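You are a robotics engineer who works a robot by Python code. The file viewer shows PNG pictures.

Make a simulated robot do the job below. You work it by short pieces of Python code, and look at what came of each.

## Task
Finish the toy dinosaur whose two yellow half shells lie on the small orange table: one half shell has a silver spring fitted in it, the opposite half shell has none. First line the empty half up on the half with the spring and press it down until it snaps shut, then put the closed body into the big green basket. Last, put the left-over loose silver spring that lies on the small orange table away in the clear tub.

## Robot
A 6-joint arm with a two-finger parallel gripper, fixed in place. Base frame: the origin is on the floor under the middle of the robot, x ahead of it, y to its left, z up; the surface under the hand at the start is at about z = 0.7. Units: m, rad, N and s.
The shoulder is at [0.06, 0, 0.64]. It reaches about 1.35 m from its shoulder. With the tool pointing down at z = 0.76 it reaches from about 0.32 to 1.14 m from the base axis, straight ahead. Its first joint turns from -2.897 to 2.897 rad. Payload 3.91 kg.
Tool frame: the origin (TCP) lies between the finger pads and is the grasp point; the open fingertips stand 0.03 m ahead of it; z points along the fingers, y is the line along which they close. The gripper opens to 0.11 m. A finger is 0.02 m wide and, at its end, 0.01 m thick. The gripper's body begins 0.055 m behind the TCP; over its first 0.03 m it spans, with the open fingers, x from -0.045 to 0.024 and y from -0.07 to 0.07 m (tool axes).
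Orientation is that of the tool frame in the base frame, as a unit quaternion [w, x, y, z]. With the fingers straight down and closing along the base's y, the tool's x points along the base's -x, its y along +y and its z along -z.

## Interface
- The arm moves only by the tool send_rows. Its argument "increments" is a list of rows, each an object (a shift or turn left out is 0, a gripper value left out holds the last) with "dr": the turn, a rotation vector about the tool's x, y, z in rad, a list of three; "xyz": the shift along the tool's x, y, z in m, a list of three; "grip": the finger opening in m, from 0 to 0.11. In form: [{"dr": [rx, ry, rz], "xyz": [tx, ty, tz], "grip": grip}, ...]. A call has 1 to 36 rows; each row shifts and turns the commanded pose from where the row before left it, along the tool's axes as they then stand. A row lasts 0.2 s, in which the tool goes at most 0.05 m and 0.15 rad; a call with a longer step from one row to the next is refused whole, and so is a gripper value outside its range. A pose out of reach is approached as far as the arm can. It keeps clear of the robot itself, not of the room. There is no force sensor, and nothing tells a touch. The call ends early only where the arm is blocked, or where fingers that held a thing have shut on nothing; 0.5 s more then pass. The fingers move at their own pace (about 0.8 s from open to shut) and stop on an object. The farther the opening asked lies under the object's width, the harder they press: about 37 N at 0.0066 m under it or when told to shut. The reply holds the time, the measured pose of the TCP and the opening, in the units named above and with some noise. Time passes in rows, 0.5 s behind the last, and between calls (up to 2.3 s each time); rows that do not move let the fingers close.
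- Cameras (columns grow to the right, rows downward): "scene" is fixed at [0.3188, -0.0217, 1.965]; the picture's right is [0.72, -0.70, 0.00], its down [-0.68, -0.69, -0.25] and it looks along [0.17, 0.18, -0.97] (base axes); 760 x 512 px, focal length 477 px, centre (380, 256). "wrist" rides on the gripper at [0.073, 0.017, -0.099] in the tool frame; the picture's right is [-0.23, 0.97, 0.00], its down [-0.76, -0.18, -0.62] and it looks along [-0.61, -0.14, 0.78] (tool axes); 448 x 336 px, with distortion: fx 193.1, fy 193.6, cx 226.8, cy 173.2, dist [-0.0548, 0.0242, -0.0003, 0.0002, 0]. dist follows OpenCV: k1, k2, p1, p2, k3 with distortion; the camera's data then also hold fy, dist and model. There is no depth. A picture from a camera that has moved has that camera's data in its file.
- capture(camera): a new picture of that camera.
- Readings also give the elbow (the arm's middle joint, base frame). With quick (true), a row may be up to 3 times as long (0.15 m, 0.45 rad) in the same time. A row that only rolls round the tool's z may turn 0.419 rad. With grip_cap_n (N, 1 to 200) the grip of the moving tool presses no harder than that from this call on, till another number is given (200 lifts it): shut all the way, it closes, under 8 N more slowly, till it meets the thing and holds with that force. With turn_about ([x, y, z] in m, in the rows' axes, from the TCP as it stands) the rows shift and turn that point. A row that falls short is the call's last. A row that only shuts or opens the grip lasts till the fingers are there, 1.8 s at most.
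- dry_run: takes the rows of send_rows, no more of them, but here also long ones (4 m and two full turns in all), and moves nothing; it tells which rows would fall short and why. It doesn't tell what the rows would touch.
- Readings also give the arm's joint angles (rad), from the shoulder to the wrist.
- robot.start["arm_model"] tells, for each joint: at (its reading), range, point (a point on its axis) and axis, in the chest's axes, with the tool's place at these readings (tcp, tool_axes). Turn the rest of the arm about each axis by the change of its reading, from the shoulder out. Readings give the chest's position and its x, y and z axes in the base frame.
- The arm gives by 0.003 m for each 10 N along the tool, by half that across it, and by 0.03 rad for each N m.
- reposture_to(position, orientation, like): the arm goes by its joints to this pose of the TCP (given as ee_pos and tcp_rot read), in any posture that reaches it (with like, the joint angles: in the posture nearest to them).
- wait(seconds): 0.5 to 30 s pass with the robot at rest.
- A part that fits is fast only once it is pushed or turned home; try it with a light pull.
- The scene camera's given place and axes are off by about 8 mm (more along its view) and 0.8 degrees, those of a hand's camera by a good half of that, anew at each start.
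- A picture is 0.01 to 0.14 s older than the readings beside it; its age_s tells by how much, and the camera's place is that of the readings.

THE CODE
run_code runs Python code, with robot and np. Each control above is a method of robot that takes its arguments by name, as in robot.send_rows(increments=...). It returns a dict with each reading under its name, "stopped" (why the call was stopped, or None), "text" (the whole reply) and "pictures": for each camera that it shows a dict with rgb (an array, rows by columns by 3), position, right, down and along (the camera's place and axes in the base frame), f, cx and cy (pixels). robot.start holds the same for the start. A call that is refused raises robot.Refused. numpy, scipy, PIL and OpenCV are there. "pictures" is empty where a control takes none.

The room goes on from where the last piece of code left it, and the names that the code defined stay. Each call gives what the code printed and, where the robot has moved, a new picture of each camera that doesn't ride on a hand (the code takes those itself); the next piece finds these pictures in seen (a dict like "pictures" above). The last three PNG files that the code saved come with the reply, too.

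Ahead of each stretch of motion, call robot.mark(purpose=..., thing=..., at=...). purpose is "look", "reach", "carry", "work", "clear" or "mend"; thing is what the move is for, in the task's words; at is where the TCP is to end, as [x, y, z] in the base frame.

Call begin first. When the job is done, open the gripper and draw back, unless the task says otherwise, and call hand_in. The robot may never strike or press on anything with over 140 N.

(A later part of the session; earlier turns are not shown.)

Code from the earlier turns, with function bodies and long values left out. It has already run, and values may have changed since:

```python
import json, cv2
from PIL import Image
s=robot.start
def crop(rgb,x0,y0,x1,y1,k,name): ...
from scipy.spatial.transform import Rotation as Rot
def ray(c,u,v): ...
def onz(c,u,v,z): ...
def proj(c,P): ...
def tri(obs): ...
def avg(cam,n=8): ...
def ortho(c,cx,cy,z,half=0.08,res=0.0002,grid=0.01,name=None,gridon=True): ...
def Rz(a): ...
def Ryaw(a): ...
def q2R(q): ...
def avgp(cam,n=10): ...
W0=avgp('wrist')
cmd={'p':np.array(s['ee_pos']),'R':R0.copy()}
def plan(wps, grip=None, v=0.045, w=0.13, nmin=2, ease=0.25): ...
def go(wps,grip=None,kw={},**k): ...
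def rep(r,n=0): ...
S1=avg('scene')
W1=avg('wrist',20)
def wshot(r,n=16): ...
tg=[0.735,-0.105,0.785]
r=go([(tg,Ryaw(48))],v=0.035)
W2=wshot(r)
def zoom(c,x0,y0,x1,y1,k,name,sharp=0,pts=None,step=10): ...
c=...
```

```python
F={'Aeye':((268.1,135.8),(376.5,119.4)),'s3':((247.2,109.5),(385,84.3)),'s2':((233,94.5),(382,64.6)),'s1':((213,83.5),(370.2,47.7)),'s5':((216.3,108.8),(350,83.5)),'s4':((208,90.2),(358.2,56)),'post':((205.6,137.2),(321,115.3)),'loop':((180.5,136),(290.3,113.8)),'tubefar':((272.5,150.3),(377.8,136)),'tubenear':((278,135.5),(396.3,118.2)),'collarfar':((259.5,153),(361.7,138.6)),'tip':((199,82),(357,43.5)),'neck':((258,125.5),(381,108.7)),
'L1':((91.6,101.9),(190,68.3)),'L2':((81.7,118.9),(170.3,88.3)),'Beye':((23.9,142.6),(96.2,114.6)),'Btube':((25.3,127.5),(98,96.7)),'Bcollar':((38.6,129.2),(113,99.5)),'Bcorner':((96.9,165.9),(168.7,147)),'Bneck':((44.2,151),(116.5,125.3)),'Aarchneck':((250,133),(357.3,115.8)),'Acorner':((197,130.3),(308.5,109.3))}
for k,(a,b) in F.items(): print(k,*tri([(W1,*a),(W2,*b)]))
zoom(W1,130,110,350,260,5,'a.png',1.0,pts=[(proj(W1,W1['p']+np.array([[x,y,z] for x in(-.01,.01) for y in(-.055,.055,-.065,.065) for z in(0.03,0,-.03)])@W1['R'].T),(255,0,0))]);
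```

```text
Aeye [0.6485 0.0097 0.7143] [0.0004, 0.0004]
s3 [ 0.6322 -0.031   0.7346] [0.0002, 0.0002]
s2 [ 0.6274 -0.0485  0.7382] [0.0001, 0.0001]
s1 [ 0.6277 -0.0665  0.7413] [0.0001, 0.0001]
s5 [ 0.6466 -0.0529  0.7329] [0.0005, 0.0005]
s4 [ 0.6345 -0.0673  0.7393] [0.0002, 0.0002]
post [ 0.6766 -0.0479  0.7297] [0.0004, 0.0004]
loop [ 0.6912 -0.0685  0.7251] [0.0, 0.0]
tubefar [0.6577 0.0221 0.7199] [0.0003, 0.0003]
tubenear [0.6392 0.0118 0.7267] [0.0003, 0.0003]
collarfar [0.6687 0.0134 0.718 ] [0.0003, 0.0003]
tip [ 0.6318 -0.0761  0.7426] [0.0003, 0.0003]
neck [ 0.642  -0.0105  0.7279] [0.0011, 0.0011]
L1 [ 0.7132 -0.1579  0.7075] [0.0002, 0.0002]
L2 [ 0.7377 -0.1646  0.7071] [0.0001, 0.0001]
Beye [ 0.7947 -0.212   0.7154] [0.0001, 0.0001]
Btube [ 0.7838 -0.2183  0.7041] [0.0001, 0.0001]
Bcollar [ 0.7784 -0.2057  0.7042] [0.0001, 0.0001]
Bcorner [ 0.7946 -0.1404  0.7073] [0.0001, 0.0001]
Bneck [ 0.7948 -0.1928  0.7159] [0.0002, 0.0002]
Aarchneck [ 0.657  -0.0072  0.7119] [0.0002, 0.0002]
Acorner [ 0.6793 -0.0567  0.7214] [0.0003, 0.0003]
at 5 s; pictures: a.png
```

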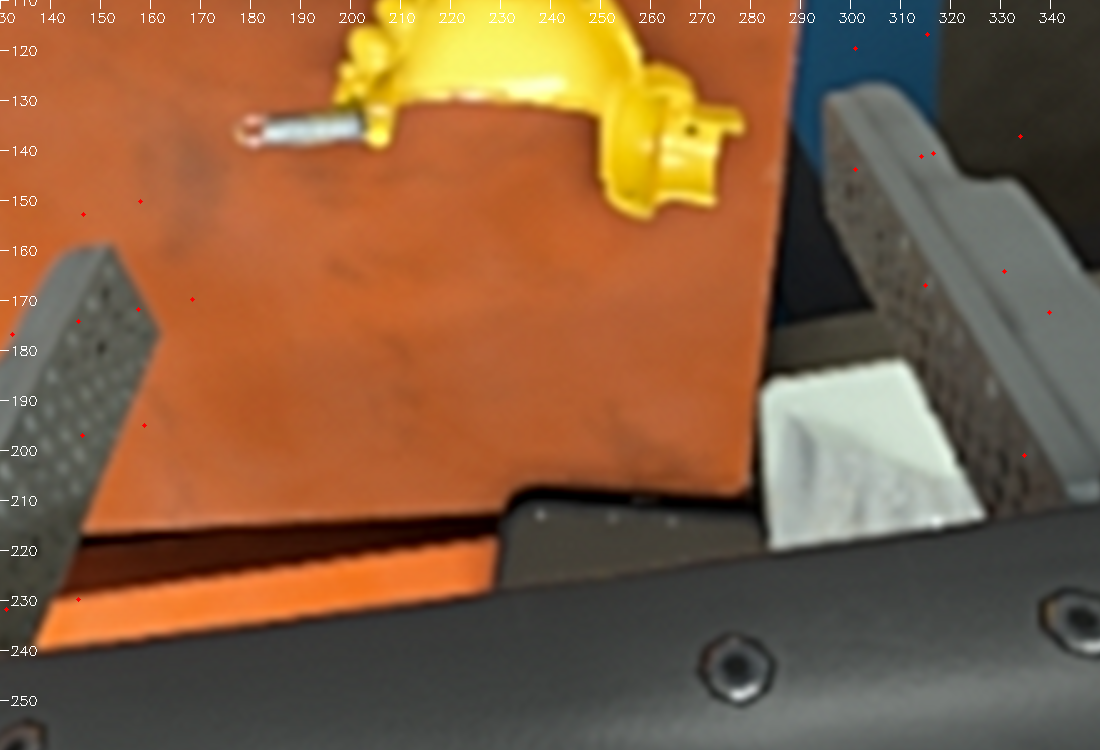

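```python
tg=[0.7895,-0.2035,0.778]
robot.mark(purpose='reach',thing='empty half shell',at=tg)
r=go([(tg,Ryaw(90))],grip=0.07)
W3=wshot(r);crop(W3['rgb'],0,0,448,336,2,'w.png')
print({k:v for k,v in W3.items() if k!='rgb'})
zoom(W3,150,85,275,195,9,'a.png',1.5);
```

```text
7 rows; stopped None t 7.1 pos [0.788, -0.207, 0.7811] err mm [-1.5 -3.5  3.1] rot err [ 0.0014 -0.0014  0.0014] open 0.0698 q [0.278, 0.335, 0.0, 1.682, 0.003, 1.117, -1.85]
{'position': array([ 0.7695, -0.281 ,  0.8782]), 'right': array([-0.9743,  0.2252, -0.0012]), 'down': array([0.175 , 0.7606, 0.6251]), 'along': array([ 0.1417,  0.6089, -0.7805]), 'f': 193.1, 'cx': 226.8, 'cy': 173.2, 'fy': 193.6, 'dist': array([-0.0548,  0.0242, -0.0003,  0.0002,  0.    ]), 'model': 'radial', 'age_s': 0.052, 'p': array([ 0.788 , -0.207 ,  0.7811]), 'R': array([[ 0.0014, -1.    ,  0.0014],
       [-1.    , -0.0014,  0.0014],
       [-0.0014, -0.0014, -1.    ]]), 'open': 0.0698, 'cp': array([ 0.7895, -0.2035,  0.778 ]), 'cR': array([[-0., -1.,  0.],
       [-1.,  0.,  0.],
       [-0.,  0., -1.]]), 'q': [0.278, 0.335, 0.0, 1.682, 0.003, 1.117, -1.85]}
at 7 s; pictures: scene, w.png, a.png
```

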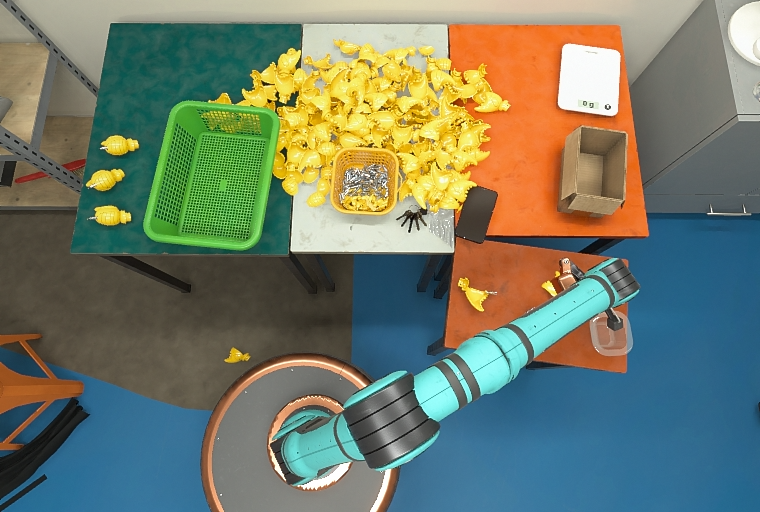

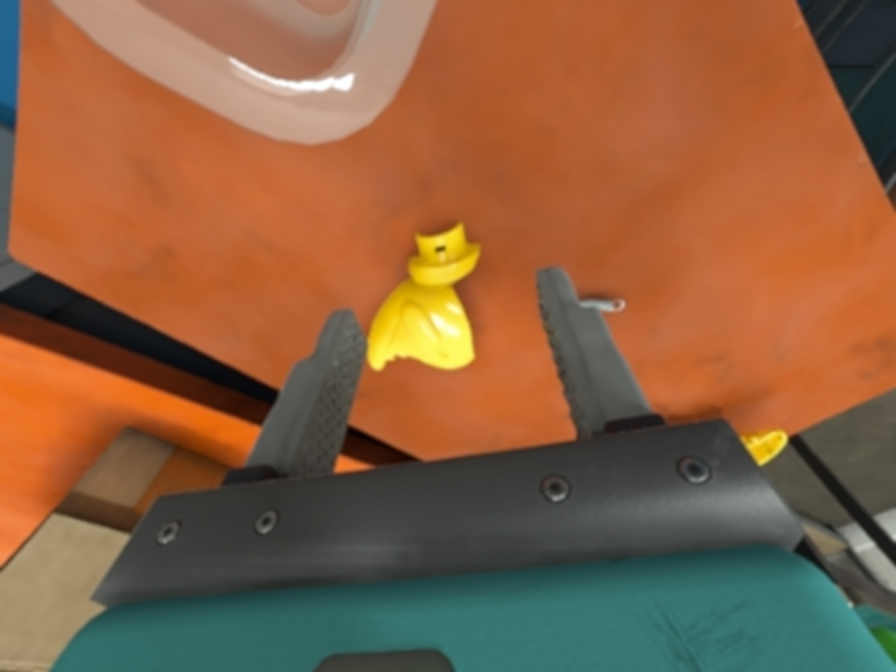

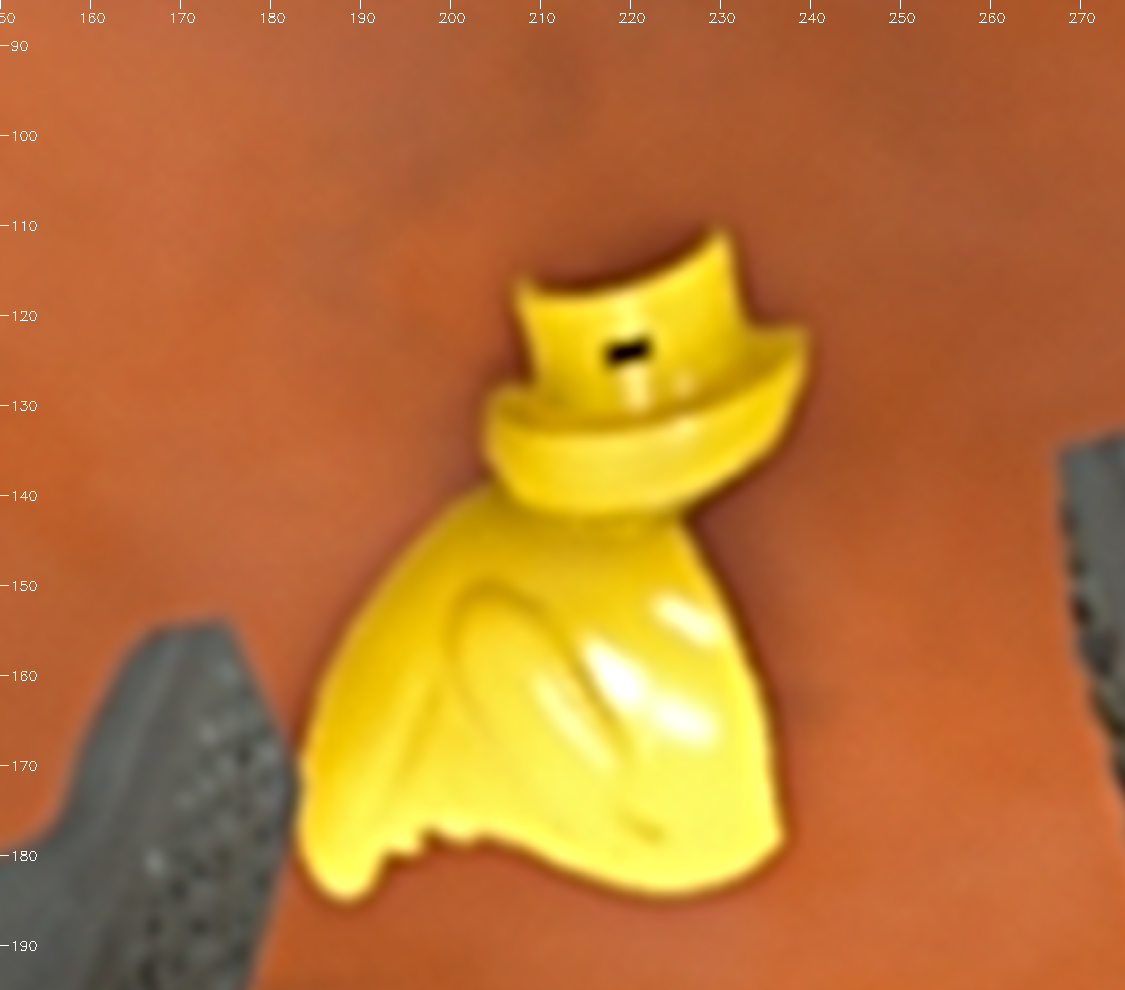

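```python
ims=[zoom(W1,130,148,175,193,11,None,1.0,step=5),zoom(W2,280,118,325,163,11,None,1.0,step=5),zoom(W3,152,143,197,188,11,None,1.0,step=5),zoom(W3,255,122,300,167,11,None,1.0,step=5)]
Image.fromarray(np.vstack([np.hstack(ims[:2]),np.hstack(ims[2:])])).save('a.png')
zoom(W1,8,90,118,204,9,'b.png',1.5)
zoom(W3,280,135,410,245,8,'c.png',1.5);
```

```text
at 7 s; pictures: a.png, b.png, c.png
```

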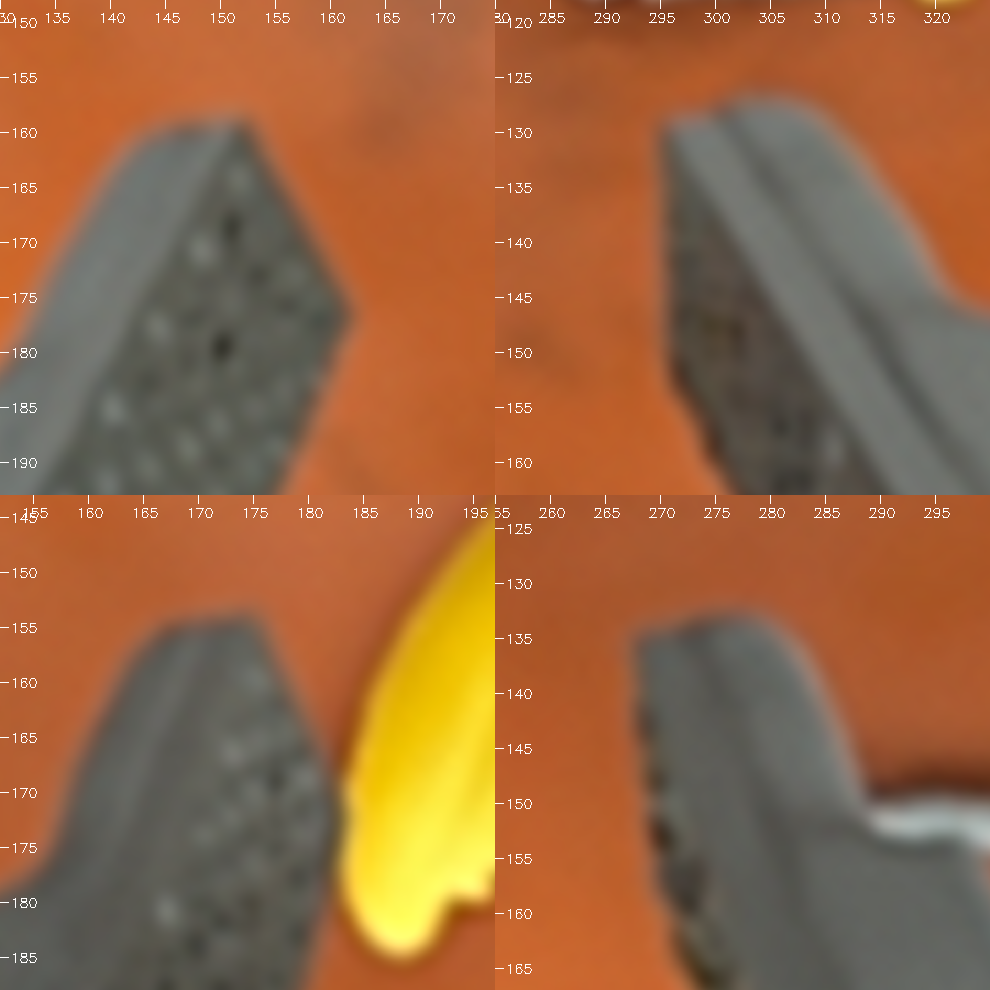

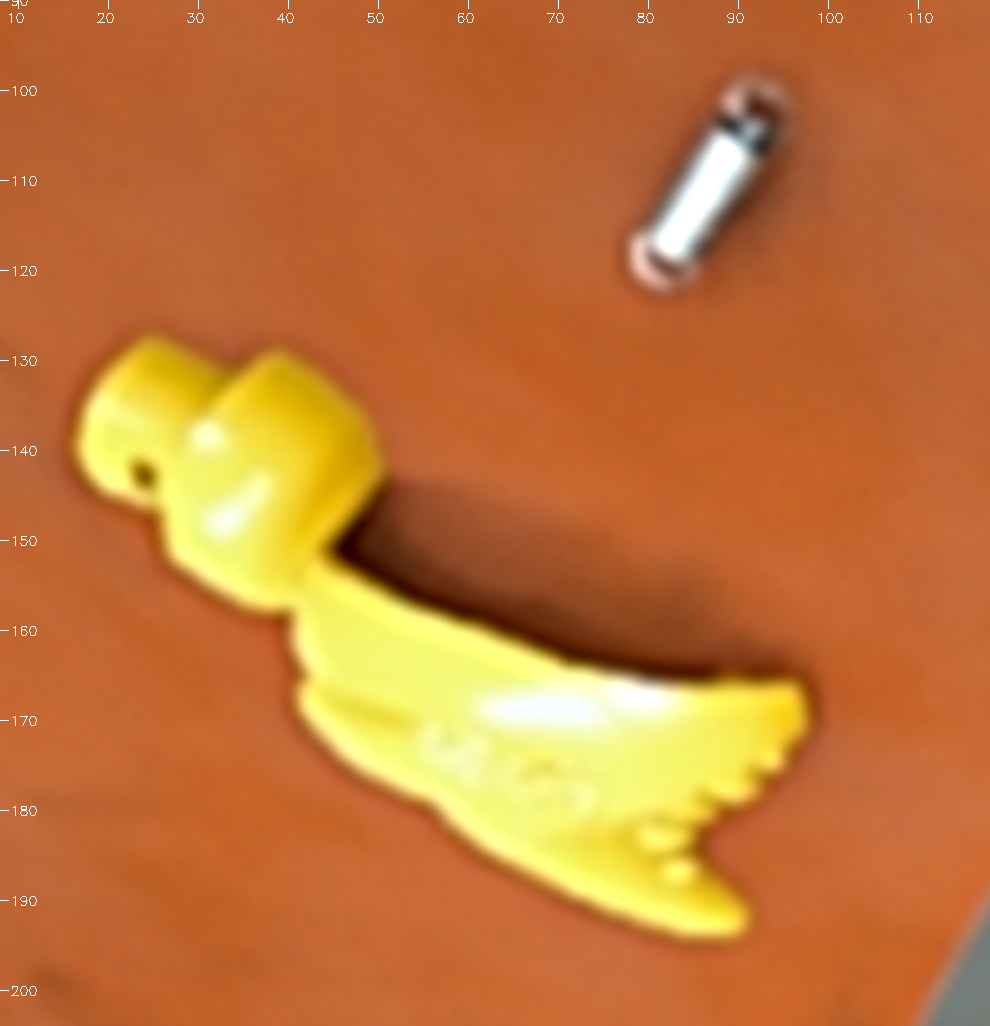

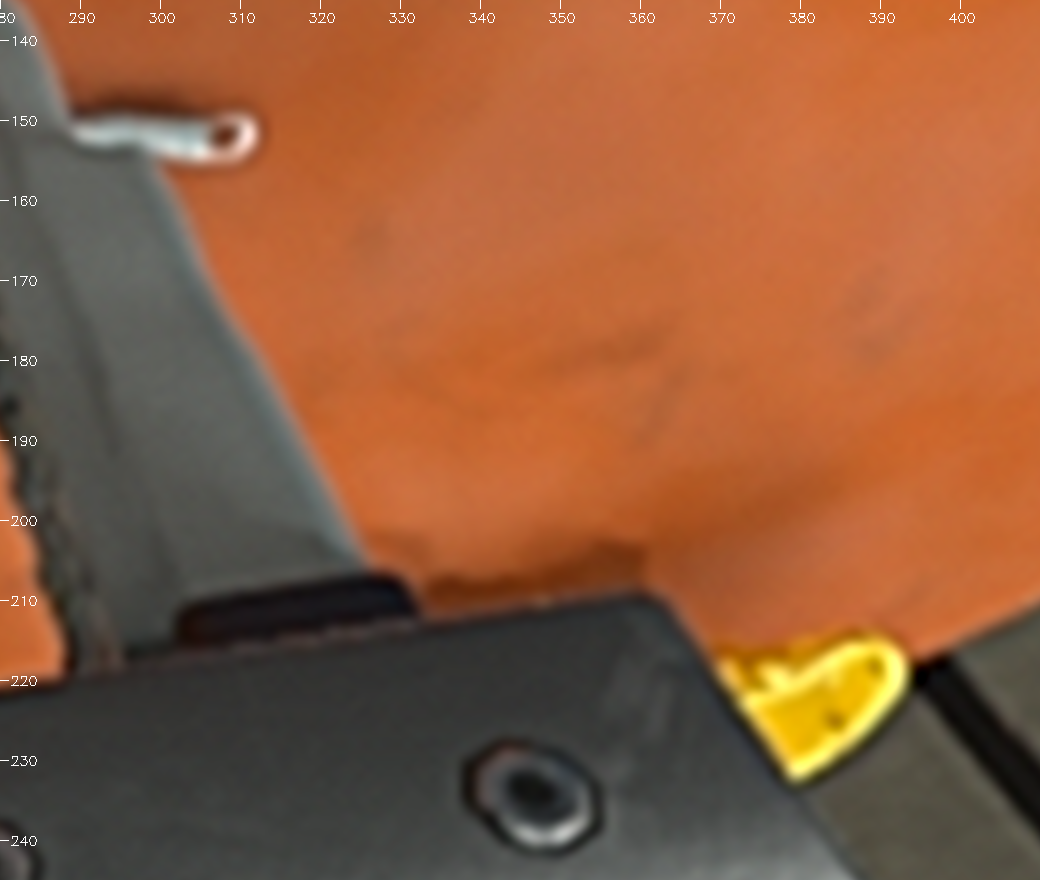

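```python
from scipy.optimize import least_squares
def Rc(c):
    M=np.stack([c['right'],c['down'],c['along']],1);return Rot.from_matrix(M).as_matrix()
W0['p']=np.array(s['ee_pos']);W0['R']=q2R(s['tcp_rot'])
V={'1':W1,'2':W2,'3':W3}
Rm0=Rot.from_matrix([c['R'].T@Rc(c) for c in (W0,W1,W2,W3)]).mean().as_matrix();tm0=np.array([0.073,0.017,-0.099])
print(Rm0.T)
for c in (W0,W1,W2,W3):
    Rt=Rc(c)@Rm0.T;print(Rot.from_matrix(Rt@c['R'].T).as_rotvec(),c['position']-Rt@tm0-c['p'])
OBS={k:{'1':a,'2':b} for k,(a,b) in F.items() if k not in('tip','neck','Bneck')}
for k,uv in {'Beye':(219.7,124),'Btube':(230.3,110.3),'Bcollar':(239.7,121.3),'Bcorner':(237,178.3),'L1':(308.3,152),'s1':(389.3,218.3),'s2':(384.3,225)}.items(): OBS[k]['3']=uv
FT=[(1,-.055,152.2,158.6),(-1,-.055,162.2,177),(1,.055,295,129.2),(-1,.055,295.4,151.8),(1,-.0349,174.8,153.6),(1,.0349,267.3,134.8)]
def mkcam(c,pos,R):
    d=dict(c);d['position']=pos;d['right'],d['down'],d['along']=R.T;return d
def rv(x): return Rot.from_rotvec(x).as_matrix()
def toolpose(c):
    Rt=Rc(c)@Rm0.T;return c['position']-Rt@tm0,Rt
def BA(V,OBS,FT,sp=0.0005,sr=0.0015,verbose=True):
    vk=list(V);pk=list(OBS)
    P0=np.array([tri([(V[v],*uv) for v,uv in OBS[k].items()])[0] for k in pk])
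    def unpack(x):
        tm=tm0+x[:3];Rm=rv(x[3:6])@Rm0;cams={};tools={}
        for i,v in enumerate(vk):
            p,R=toolpose(V[v]);e=x[8+6*i:14+6*i];p=p+e[:3];R=rv(e[3:])@R
            cams[v]=mkcam(V[v],p+R@tm,R@Rm);tools[v]=(p,R)
        return tm,Rm,cams,tools,x[8+6*len(vk):].reshape(-1,3)
    def res(x):
        tm,Rm,cams,tools,P=unpack(x);o=[x[:3]/0.0045,x[3:6]/0.006,[x[6]/0.001,x[7]/0.0007]]
        for i in range(len(vk)): o+=[x[8+6*i:11+6*i]/sp,x[11+6*i:14+6*i]/sr]
        ct=mkcam(W1,tm,Rm)
        for sx,y,u,v in FT:o.append((proj(ct,[sx*(0.0095+x[6]),y,0.0295+x[7]])[0]-(u,v))/0.4)
        for v in vk:
            idx=[j for j,k in enumerate(pk) if v in OBS[k]]
            o.append(((proj(cams[v],P[idx])-np.array([OBS[pk[j]][v] for j in idx]))/0.5).ravel())
        return np.concatenate(o)
    x0=np.r_[np.zeros(8+6*len(vk)),P0.ravel()]
    so=least_squares(res,x0,x_scale=0.001,loss='soft_l1',f_scale=2)
    tm,Rm,cams,tools,P=unpack(so.x);sd=np.sqrt(np.diag(np.linalg.inv(so.jac.T@so.jac)))
    if verbose:
        print('cost',2*so.cost,len(so.fun)-len(x0));print('mount',so.x[:8],'sd',sd[:8])
        for i,v in enumerate(vk):print(v,so.x[8+6*i:14+6*i],tools[v][0])
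        n=8+6*len(vk);print('finger res',so.fun[n:n+2*len(FT)]*.4)
        for j,k in enumerate(pk):print(k,P[j],sd[n+3*j:n+3*j+3],[np.round(np.linalg.norm(proj(cams[v],P[j])[0]-uv),1).item() for v,uv in OBS[k].items()])
    return tm,Rm,cams,tools,dict(zip(pk,P))
tm,Rm,cams,tools,PT=BA(V,OBS,FT)
ortho(cams['3'],0.81,-0.18,0.700,0.06,0.00012,name='a.png');ortho(cams['2'],0.81,-0.18,0.700,0.06,0.00012,name='b.png');
```

```text
[[-0.2271  0.9739 -0.0002]
 [-0.7611 -0.1777 -0.6238]
 [-0.6075 -0.1415  0.7816]]
[-0.0009  0.003   0.0025] [-0.0017 -0.0017  0.001 ]
[ 0.0015 -0.0006 -0.0025] [-0.0013 -0.0026  0.0006]
[ 0.0015 -0.0005 -0.0005] [-0.0019 -0.0015 -0.0004]
[-0.     -0.0004  0.0006] [-0.0015 -0.0008 -0.0018]
cost 32.1642884684531 45
mount [ 0.0065  0.0047  0.0039 -0.0008 -0.0047  0.0025  0.0001 -0.0001] sd [0.0006 0.0007 0.0009 0.0042 0.0045 0.0028 0.0002 0.0007]
1 [-0.0004 -0.0002 -0.0003 -0.0003  0.0002  0.0001] [ 0.6537 -0.0379  0.797 ]
2 [-0.0002 -0.0004 -0.      0.0001  0.0001 -0.0001] [ 0.7317 -0.1081  0.788 ]
3 [ 0.0006  0.0006  0.0004  0.0007  0.0002 -0.0012] [ 0.7872 -0.2072  0.7797]
finger res [-0.3131  0.1997  0.2086  0.1504  0.1533 -0.2297  0.162  -0.1835  0.8017
  0.1461 -0.5658 -0.0449]
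Aeye [0.6411 0.0092 0.71  ] [0.0007 0.0012 0.0019] [0.3, 0.2]
s3 [ 0.6245 -0.0317  0.7301] [0.0006 0.0009 0.0016] [0.1, 0.1]
s2 [ 0.6197 -0.0494  0.7335] [0.0005 0.0007 0.0014] [0.0, 0.3, 0.6]
s1 [ 0.6199 -0.0673  0.7363] [0.0005 0.0006 0.0013] [0.2, 0.2, 0.3]
s5 [ 0.6392 -0.0537  0.7282] [0.0006 0.0007 0.0015] [0.8, 0.6]
s4 [ 0.6267 -0.0682  0.7346] [0.0005 0.0007 0.0014] [0.3, 0.2]
post [ 0.6691 -0.0487  0.7251] [0.0007 0.0008 0.0016] [0.4, 0.3]
loop [ 0.6839 -0.0695  0.7203] [0.0007 0.0007 0.0016] [0.1, 0.1]
tubefar [0.6504 0.0216 0.7157] [0.0008 0.0013 0.0019] [0.2, 0.1]
tubenear [0.6317 0.0112 0.7224] [0.0007 0.0012 0.0018] [0.2, 0.2]
collarfar [0.6614 0.0128 0.7137] [0.0008 0.0012 0.0019] [0.2, 0.2]
L1 [ 0.706  -0.1594  0.7021] [0.0006 0.0006 0.0011] [0.3, 0.3, 0.0]
L2 [ 0.7307 -0.1662  0.7017] [0.001  0.0007 0.0018] [0.1, 0.0]
Beye [ 0.7888 -0.2145  0.7092] [0.0007 0.0006 0.0013] [0.2, 0.2, 0.1]
Btube [ 0.7774 -0.2207  0.6981] [0.0007 0.0006 0.0013] [0.1, 0.2, 0.1]
Bcollar [ 0.7713 -0.2078  0.6987] [0.0007 0.0006 0.0013] [0.3, 0.2, 0.5]
Bcorner [ 0.7871 -0.1419  0.7031] [0.0007 0.0007 0.0013] [0.2, 0.3, 0.1]
Aarchneck [ 0.6497 -0.0078  0.7075] [0.0007 0.0011 0.0019] [0.1, 0.1]
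Acorner [ 0.672  -0.0575  0.7167] [0.0007 0.0007 0.0016] [0.5, 0.4]
at 7 s; pictures: a.png, b.png
```

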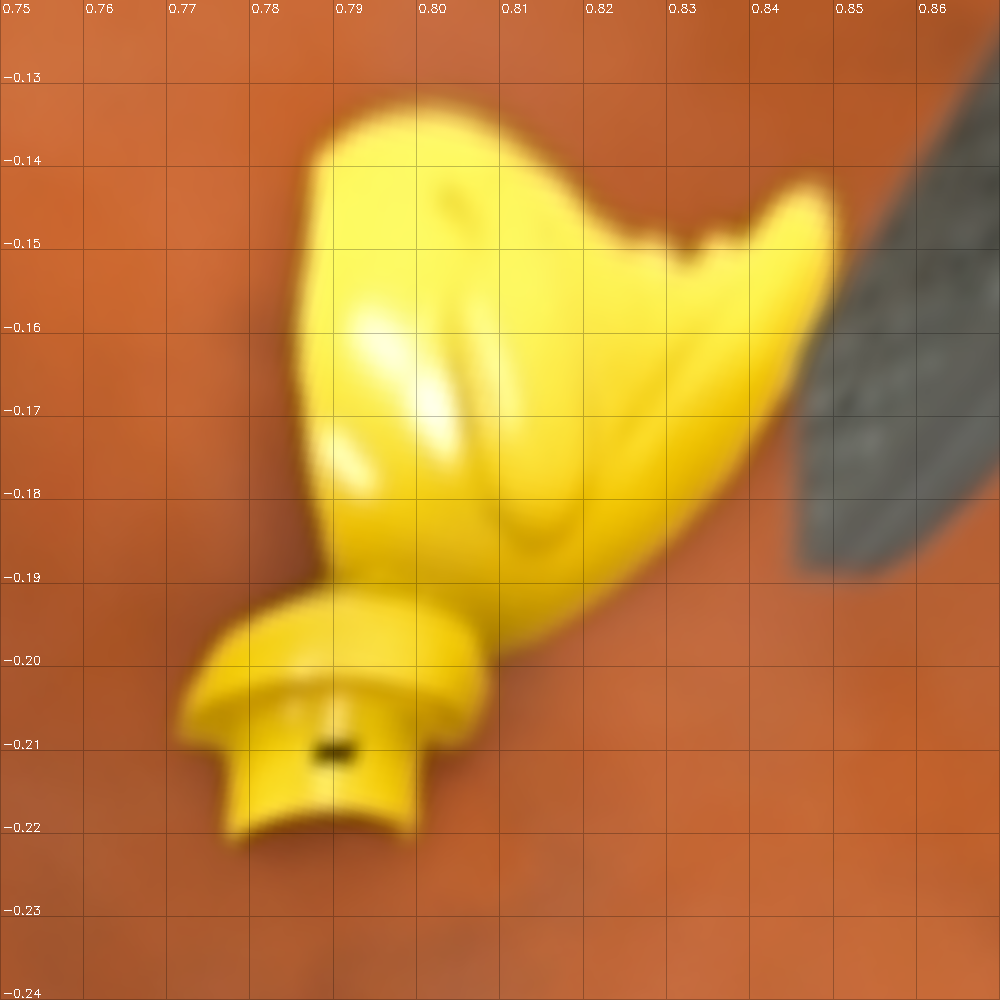

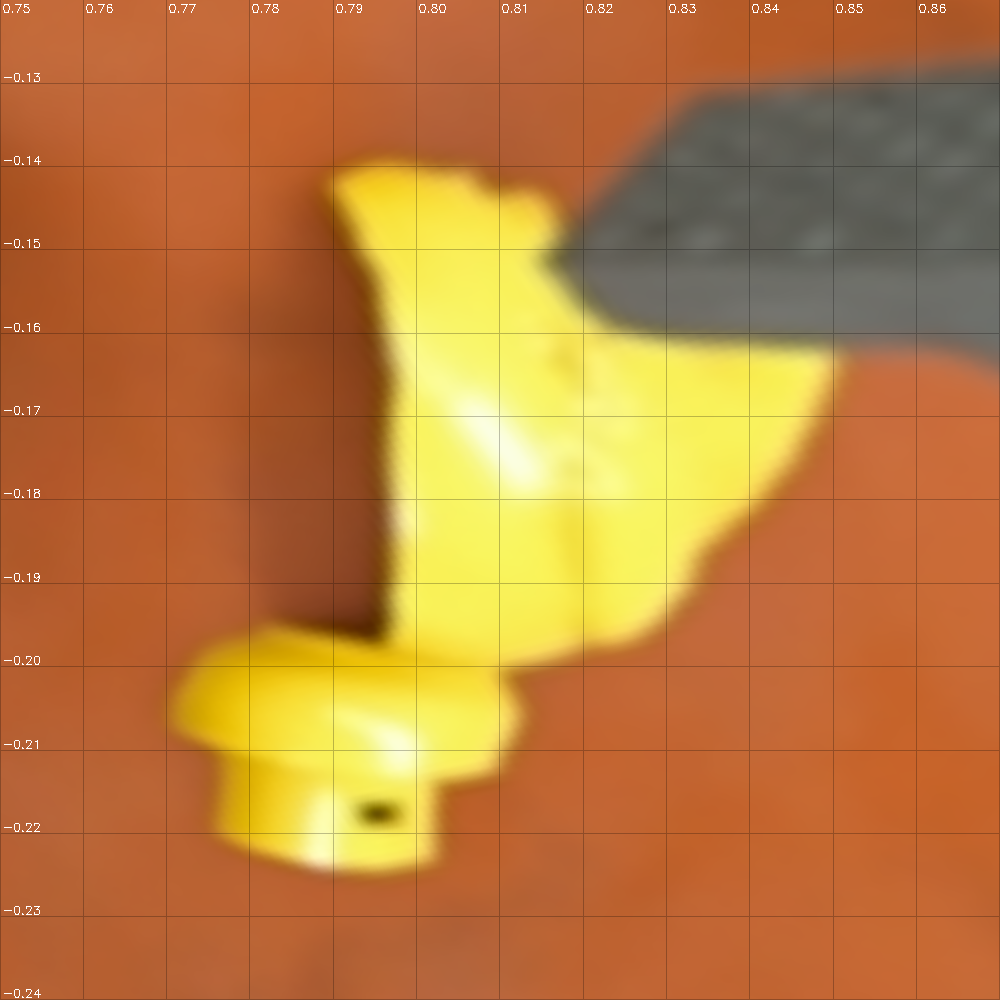

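```python
def rect(c,o,R,x0=-0.03,x1=0.075,y0=-0.012,y1=0.1,h=0,res=0.00012,grid=True,sharp=1.0):
    xs=np.arange(x0,x1,res);ys=np.arange(y1,y0,-res);X,Y=np.meshgrid(xs,ys)
    P=o+np.stack([X.ravel(),Y.ravel(),np.full(X.size,h)],1)@R.T
    uv=proj(c,P).astype(np.float32);rgb=c['rgb'].astype(np.float32);rgb=rgb+sharp*(rgb-cv2.GaussianBlur(rgb,(0,0),1.2))
    im=cv2.remap(rgb,uv[:,0].reshape(X.shape),uv[:,1].reshape(X.shape),cv2.INTER_CUBIC).clip(0,255).astype(np.uint8)
    if grid:
        ov=im.copy()
        for g in np.arange(np.ceil(x0*100),x1*100):
            u=int(round((g/100-x0)/res));cv2.line(ov,(u,0),(u,9999),(0,0,0),1)
            for t in(ov,im):cv2.putText(t,'%d'%(g*10),(u+2,12),0,0.4,(255,255,255),1)
        for g in np.arange(np.ceil(y0*100),y1*100):
            v=int(round((y1-g/100)/res));cv2.line(ov,(0,v),(9999,v),(0,0,0),1)
            for t in(ov,im):cv2.putText(t,'%d'%(g*10),(2,v-2),0,0.4,(255,255,255),1)
        im=cv2.addWeighted(im,.75,ov,.25,0)
    return im
Pr=np.array([PT[k] for k in('s1','s2','s3','s4','tubefar','tubenear','collarfar')]+[tri([(cams['1'],199,82),(cams['2'],357,43.5)])[0]])
m=Pr.mean(0);nA=np.linalg.svd(Pr-m)[2][2];nA*=np.sign(nA[2]);print(nA,(Pr-m)@nA)
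oA=(PT['tubefar']+PT['tubenear'])/2;oA-=nA*((oA-m)@nA)
oB=np.array([0.7888,-0.2208,0.6985]);RB=Rz(-1)
d=PT['Acorner']-oA;d-=nA*(d@nA);d/=np.linalg.norm(d)
cb=RB.T@(PT['Bcorner']-oB);ang=np.degrees(np.arctan2(-cb[0],cb[1]))
RA=np.stack([np.cross(d,nA),d,nA],1)@Rz(-ang)
for k in PT: print(k,((RB.T@(PT[k]-oB)) if k[0]=='B' else RA.T@(PT[k]-oA))*1e3)
Image.fromarray(rect(cams['1'],oA,RA)).save('a.png');Image.fromarray(rect(cams['2'],oA,RA)).save('b.png');Image.fromarray(rect(cams['3'],oB,RB)).save('c.png')
```

```text
[0.2546 0.1399 0.9569] [-0.0003 -0.0005 -0.0001 -0.0003  0.0001  0.0004 -0.0002  0.0009]
Aeye [-0.2296  6.4288 -9.4209]
s3 [34.399  39.0794 -0.1068]
s2 [45.7616 53.844  -0.5158]
s1 [52.4468 70.6529 -0.2635]
s5 [28.2697 64.7691 -1.2811]
s4 [46.2052 73.965  -0.312 ]
post [-1.1244 71.0931  4.0643]
loop [-8.6081 95.5857  0.3971]
tubefar [-11.1161  -1.528    0.1242]
tubenear [11.1161  1.528   0.3614]
collarfar [-18.5393  10.6027  -0.217 ]
L1 [ -2.8738 186.5688 -23.9738]
L2 [-22.7341 201.955  -19.1201]
Beye [-0.1389  6.2544 10.735 ]
Btube [-11.4342  -0.0529  -0.436 ]
Bcollar [-17.7305  12.664    0.1621]
Bcorner [-3.0535 78.8842  4.5952]
Aarchneck [ -2.7685  25.2394 -12.0052]
Acorner [-3.0954 79.9664 -4.5012]
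at 7 s; pictures: a.png, b.png, c.png
```

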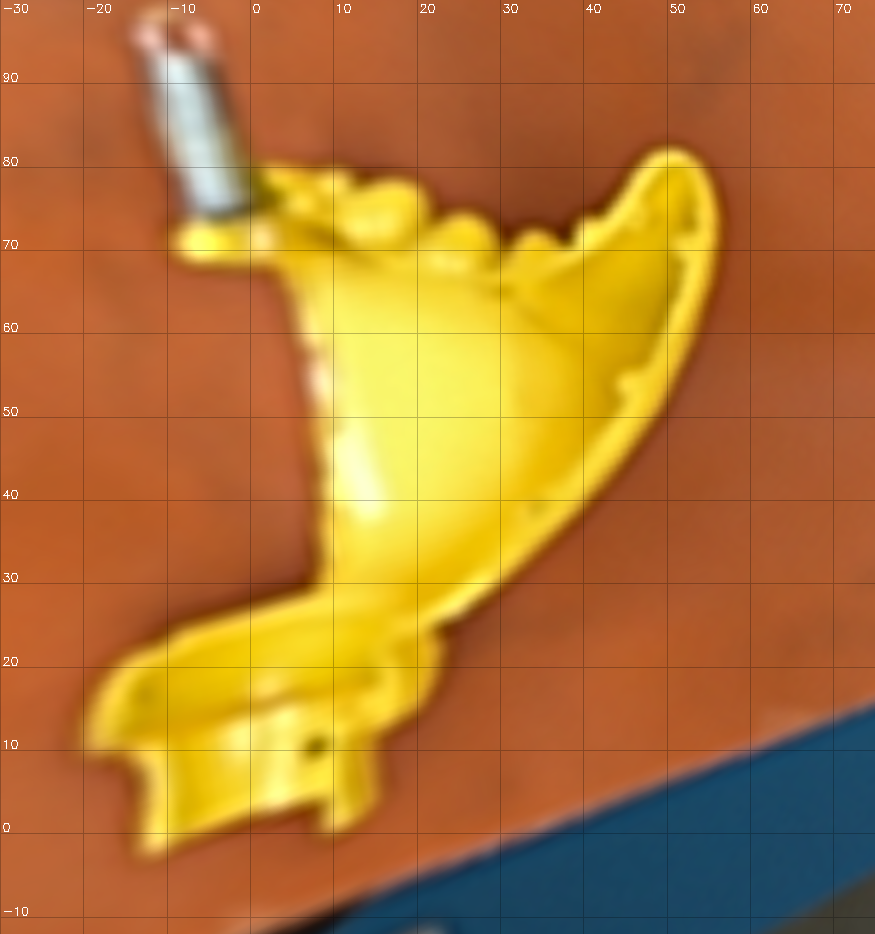

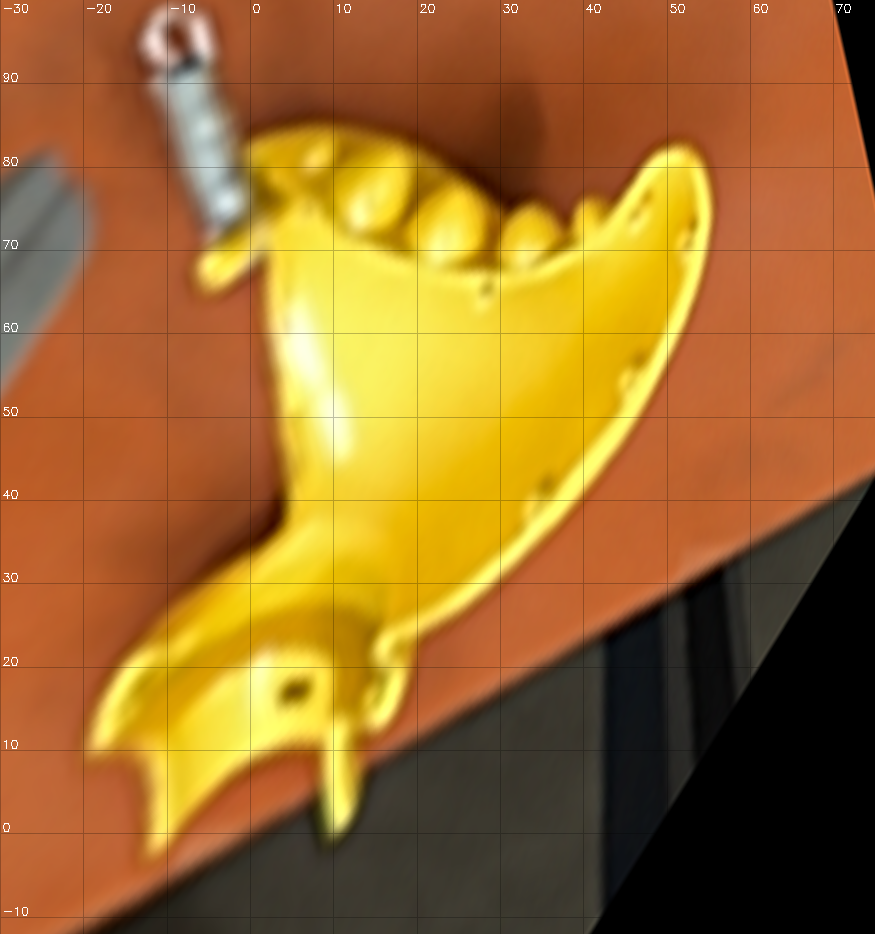

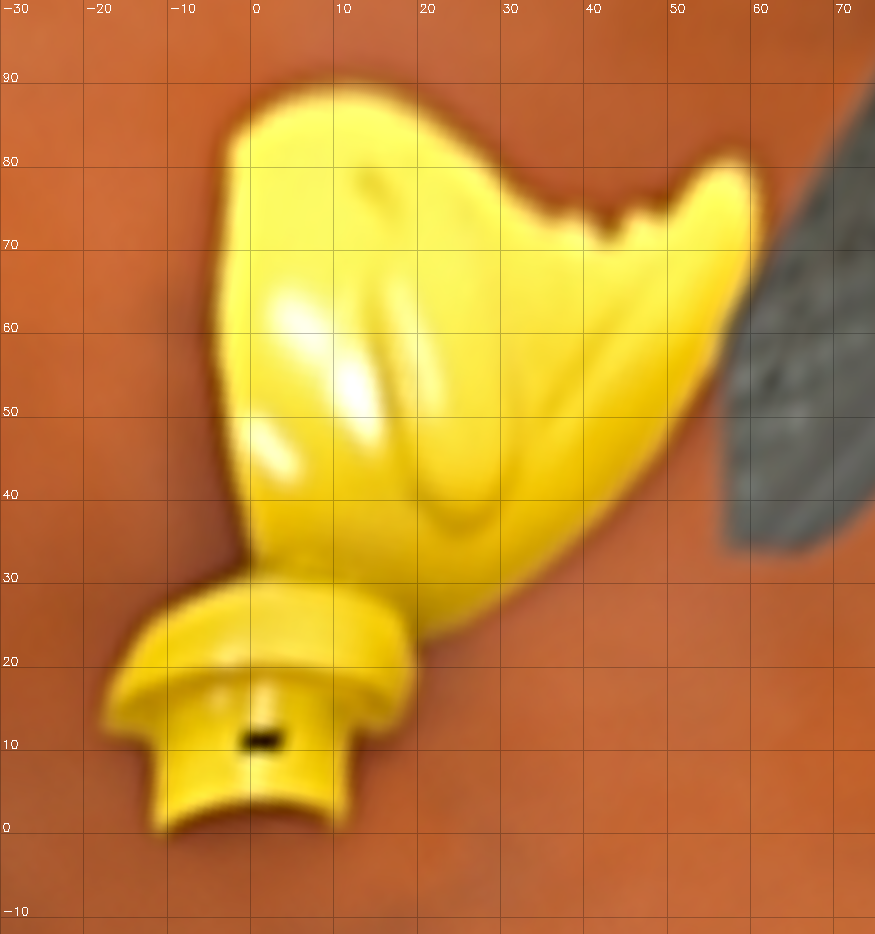

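```python
cmd['p']=tools['3'][0].copy()
tg=[0.7897,-0.2093,0.7315]
robot.mark(purpose='reach',thing='empty half shell',at=tg)
r=go([(tg,Ryaw(90))],v=0.018)
W4=wshot(r);print(toolpose(W4)[0]);crop(W4['rgb'],0,0,448,336,2,'w.png')
zoom(W4,150,110,275,230,9,'a.png',1.5);
```

```text
4 rows; stopped None t 8.3 pos [0.7903, -0.2061, 0.7321] err mm [0.6 3.2 0.6] rot err [-0.     -0.0028  0.    ] open 0.0698 q [0.278, 0.372, 0.0, 1.726, 0.002, 1.038, -1.848]
[ 0.7903 -0.2082  0.7326]
at 8 s; pictures: scene, w.png, a.png
```

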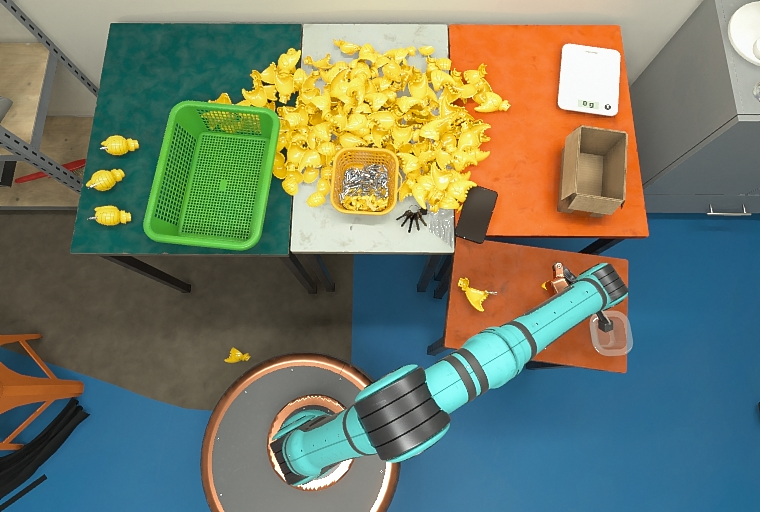

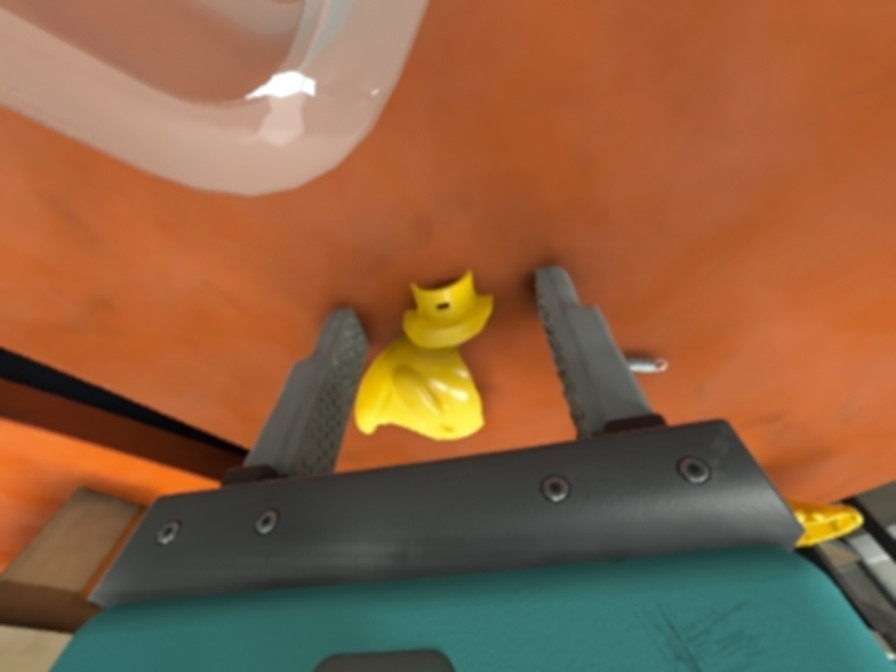

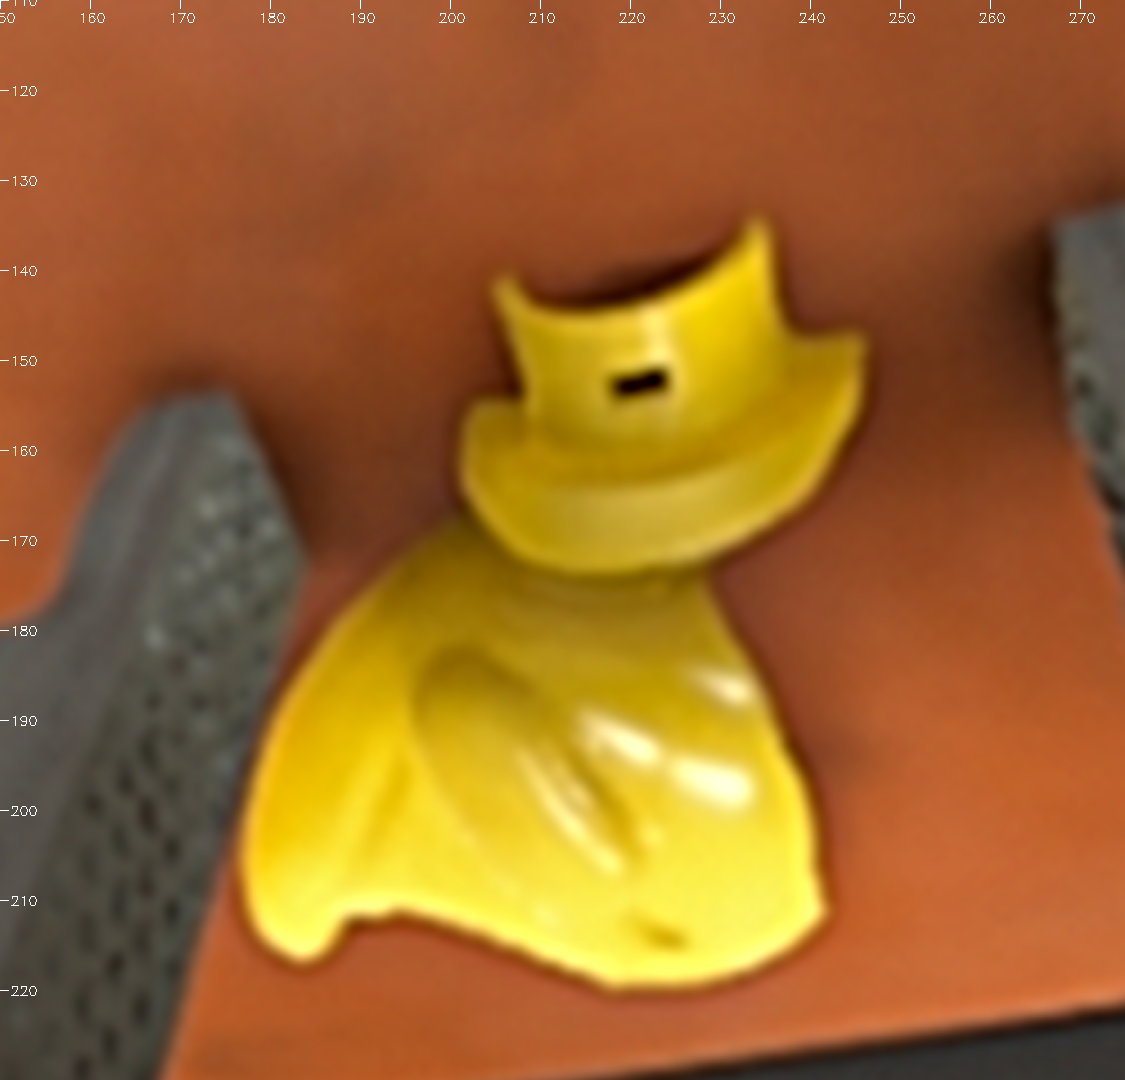

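```python
V['4']=W4
for k,uv in {'Beye':(221.1,152.5),'Btube':(234.6,133.8),'Bcollar':(246.2,147.3)}.items(): OBS[k]['4']=uv
OBS['Bcorner'].pop('3',None)
OBS['Btube2']={'3':(207.9,115.6),'4':(205.6,140.5)}
OBS['Bcollar2']={'3':(204.6,128.2),'4':(202.3,154.9)}
OBS['Bc3']={'3':(237,178.3),'4':(241.8,211.3)}
OBS['Btip']={'3':(188.5,185),'4':(183.5,216.9),'1':(91,192.5)}
OBS['Bdent']={'3':(222.5,177.5),'4':(224,214.2)}
FT=FT[:6]+[(-1,-.0349,183.9,172.8)]
zoom(W4,305,165,345,200,20,'b.png',1.5,step=5)
OBS['L1']['4']=(329.5,182.3)
tm,Rm,cams,tools,PT=BA(V,OBS,FT)
p,R=tools['4'];print(Rot.from_matrix(R@Ryaw(90).T).as_rotvec())
for k in PT:
    if k[0]=='B':print(k,R.T@(PT[k]-p)*1e3)
Image.fromarray(rect(cams['4'],oB,RB)).save('c.png')
```

```text
cost 44.038686693287794 60
mount [ 0.0062  0.0052  0.0042  0.0021 -0.0035  0.0031  0.0001 -0.0001] sd [0.0006 0.0007 0.0009 0.004  0.0043 0.0027 0.0001 0.0007]
1 [-0.0005 -0.0001 -0.0002 -0.0003 -0.0001  0.0003] [ 0.6537 -0.0379  0.7971]
2 [ 0.     -0.0006  0.0001  0.     -0.     -0.0004] [ 0.7319 -0.1083  0.7881]
3 [ 0.001   0.0004  0.0006  0.0007  0.0002 -0.0012] [ 0.7875 -0.2075  0.78  ]
4 [-0.0003  0.0003 -0.0004 -0.0002  0.0002  0.0002] [ 0.7899 -0.208   0.7322]
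finger res [-0.5081  0.1686 -0.0196  0.0432  0.1661 -0.1745  0.1969 -0.1856  0.5948
  0.1387 -0.6466  0.0034  0.5276 -0.0238]
Aeye [0.6415 0.0096 0.7089] [0.0007 0.0012 0.0019] [0.3, 0.3]
s3 [ 0.6248 -0.0314  0.7292] [0.0006 0.0008 0.0016] [0.1, 0.1]
s2 [ 0.6199 -0.0491  0.7327] [0.0005 0.0007 0.0014] [0.1, 0.4, 0.6]
s1 [ 0.6202 -0.067   0.7356] [0.0005 0.0006 0.0013] [0.2, 0.2, 0.3]
s5 [ 0.6395 -0.0534  0.7274] [0.0006 0.0007 0.0015] [0.8, 0.6]
s4 [ 0.627  -0.068   0.7339] [0.0005 0.0006 0.0014] [0.3, 0.2]
post [ 0.6695 -0.0485  0.7244] [0.0006 0.0007 0.0016] [0.4, 0.4]
loop [ 0.6843 -0.0693  0.7198] [0.0007 0.0007 0.0015] [0.1, 0.1]
tubefar [0.6508 0.0221 0.7146] [0.0008 0.0013 0.0019] [0.2, 0.2]
tubenear [0.632  0.0117 0.7213] [0.0007 0.0012 0.0018] [0.2, 0.2]
collarfar [0.6618 0.0133 0.7126] [0.0008 0.0012 0.0019] [0.2, 0.2]
L1 [ 0.7063 -0.1594  0.7022] [0.0005 0.0006 0.001 ] [0.4, 0.2, 0.3, 0.2]
L2 [ 0.731  -0.1663  0.7016] [0.0009 0.0007 0.0018] [0.1, 0.1]
Beye [ 0.7892 -0.2147  0.7095] [0.0005 0.0005 0.0012] [0.2, 0.3, 0.1, 0.2]
Btube [ 0.7777 -0.221   0.6981] [0.0005 0.0005 0.0012] [0.3, 0.1, 0.2, 0.3]
Bcollar [ 0.7715 -0.2081  0.6988] [0.0005 0.0005 0.0011] [0.4, 0.4, 0.3, 0.4]
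Bcorner [ 0.7885 -0.1422  0.7019] [0.0016 0.0007 0.002 ] [0.1, 0.1]
Aarchneck [ 0.6501 -0.0075  0.7065] [0.0007 0.0011 0.0019] [0.1, 0.1]
Acorner [ 0.6724 -0.0573  0.716 ] [0.0007 0.0007 0.0016] [0.5, 0.4]
Btube2 [ 0.7999 -0.2208  0.6985] [0.0013 0.0023 0.0049] [0.3, 0.2]
Bcollar2 [ 0.8066 -0.2088  0.698 ] [0.0014 0.0024 0.0046] [0.0, 0.0]
Bc3 [ 0.7868 -0.146   0.708 ] [0.0007 0.0034 0.0035] [0.0, 0.0]
Btip [ 0.8479 -0.1425  0.7005] [0.0008 0.0008 0.0013] [0.1, 0.6, 0.9]
Bdent [ 0.7996 -0.1625  0.7222] [0.0009 0.0028 0.0029] [0.2, 0.2]
[-0.0005 -0.0034 -0.0004]
Beye [ 6.7541  0.8439 22.6993]
Btube [13.0002 12.3106 34.0394]
Bcollar [ 0.1131 18.5459 33.3491]
Bcorner [-65.7806   1.528   30.2281]
Btube2 [12.8654 -9.8288 33.7342]
Bcollar2 [  0.8086 -16.5675  34.3034]
Bc3 [-61.9987   3.2153  24.2149]
Btip [-65.5082 -57.7825  31.9203]
Bdent [-45.465   -9.6365  10.0565]
at 8 s; pictures: b.png, c.png
```

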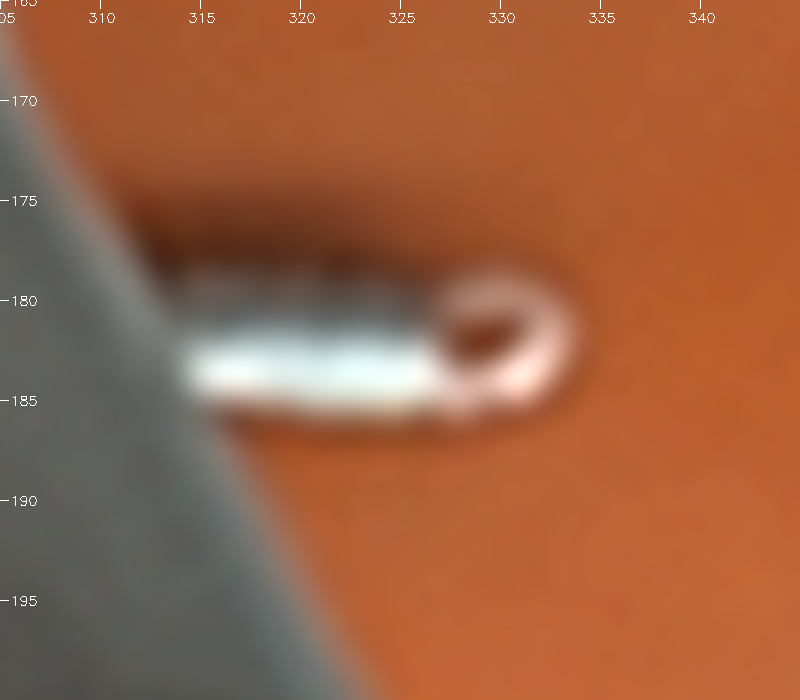

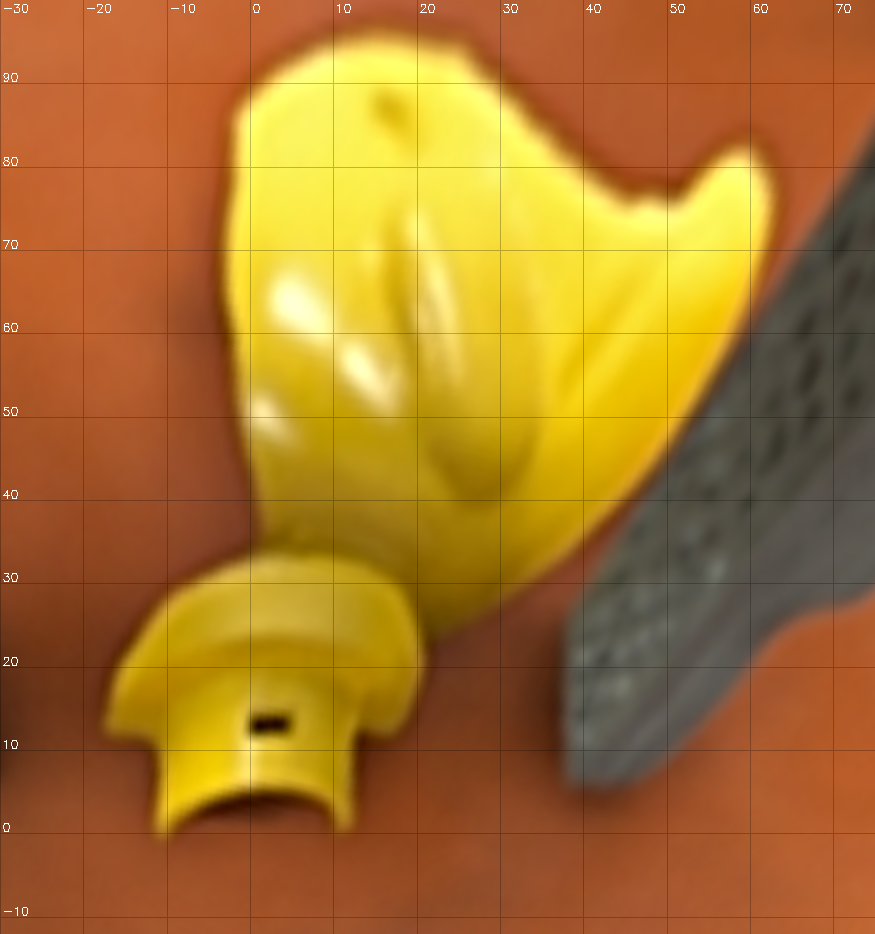

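```python
cmd['p']=tools['4'][0].copy()
tg=[0.7892,-0.2093,0.7284]
robot.mark(purpose='reach',thing='empty half shell',at=tg)
rows,p,R=plan([(tg,Ryaw(90))],grip=0.048)
rows.append({'grip':0.0})
r=robot.send_rows(increments=rows,grip_cap_n=25);cmd['p']=p;rep(r,len(rows))
W5=wshot(r);print(toolpose(W5)[0]);crop(W5['rgb'],0,0,448,336,2,'w.png')
zoom(W5,150,110,275,230,9,'a.png',1.5);
```

```text
3 rows; stopped None t 10.0 pos [0.7896, -0.2082, 0.7288] err mm [0.4 1.1 0.4] rot err [ 0.0028 -0.     -0.0028] open 0.0351 q [0.279, 0.374, 0.0, 1.726, 0.002, 1.038, -1.848]
[ 0.7889 -0.2105  0.731 ]
at 10 s; pictures: scene, w.png, a.png
```

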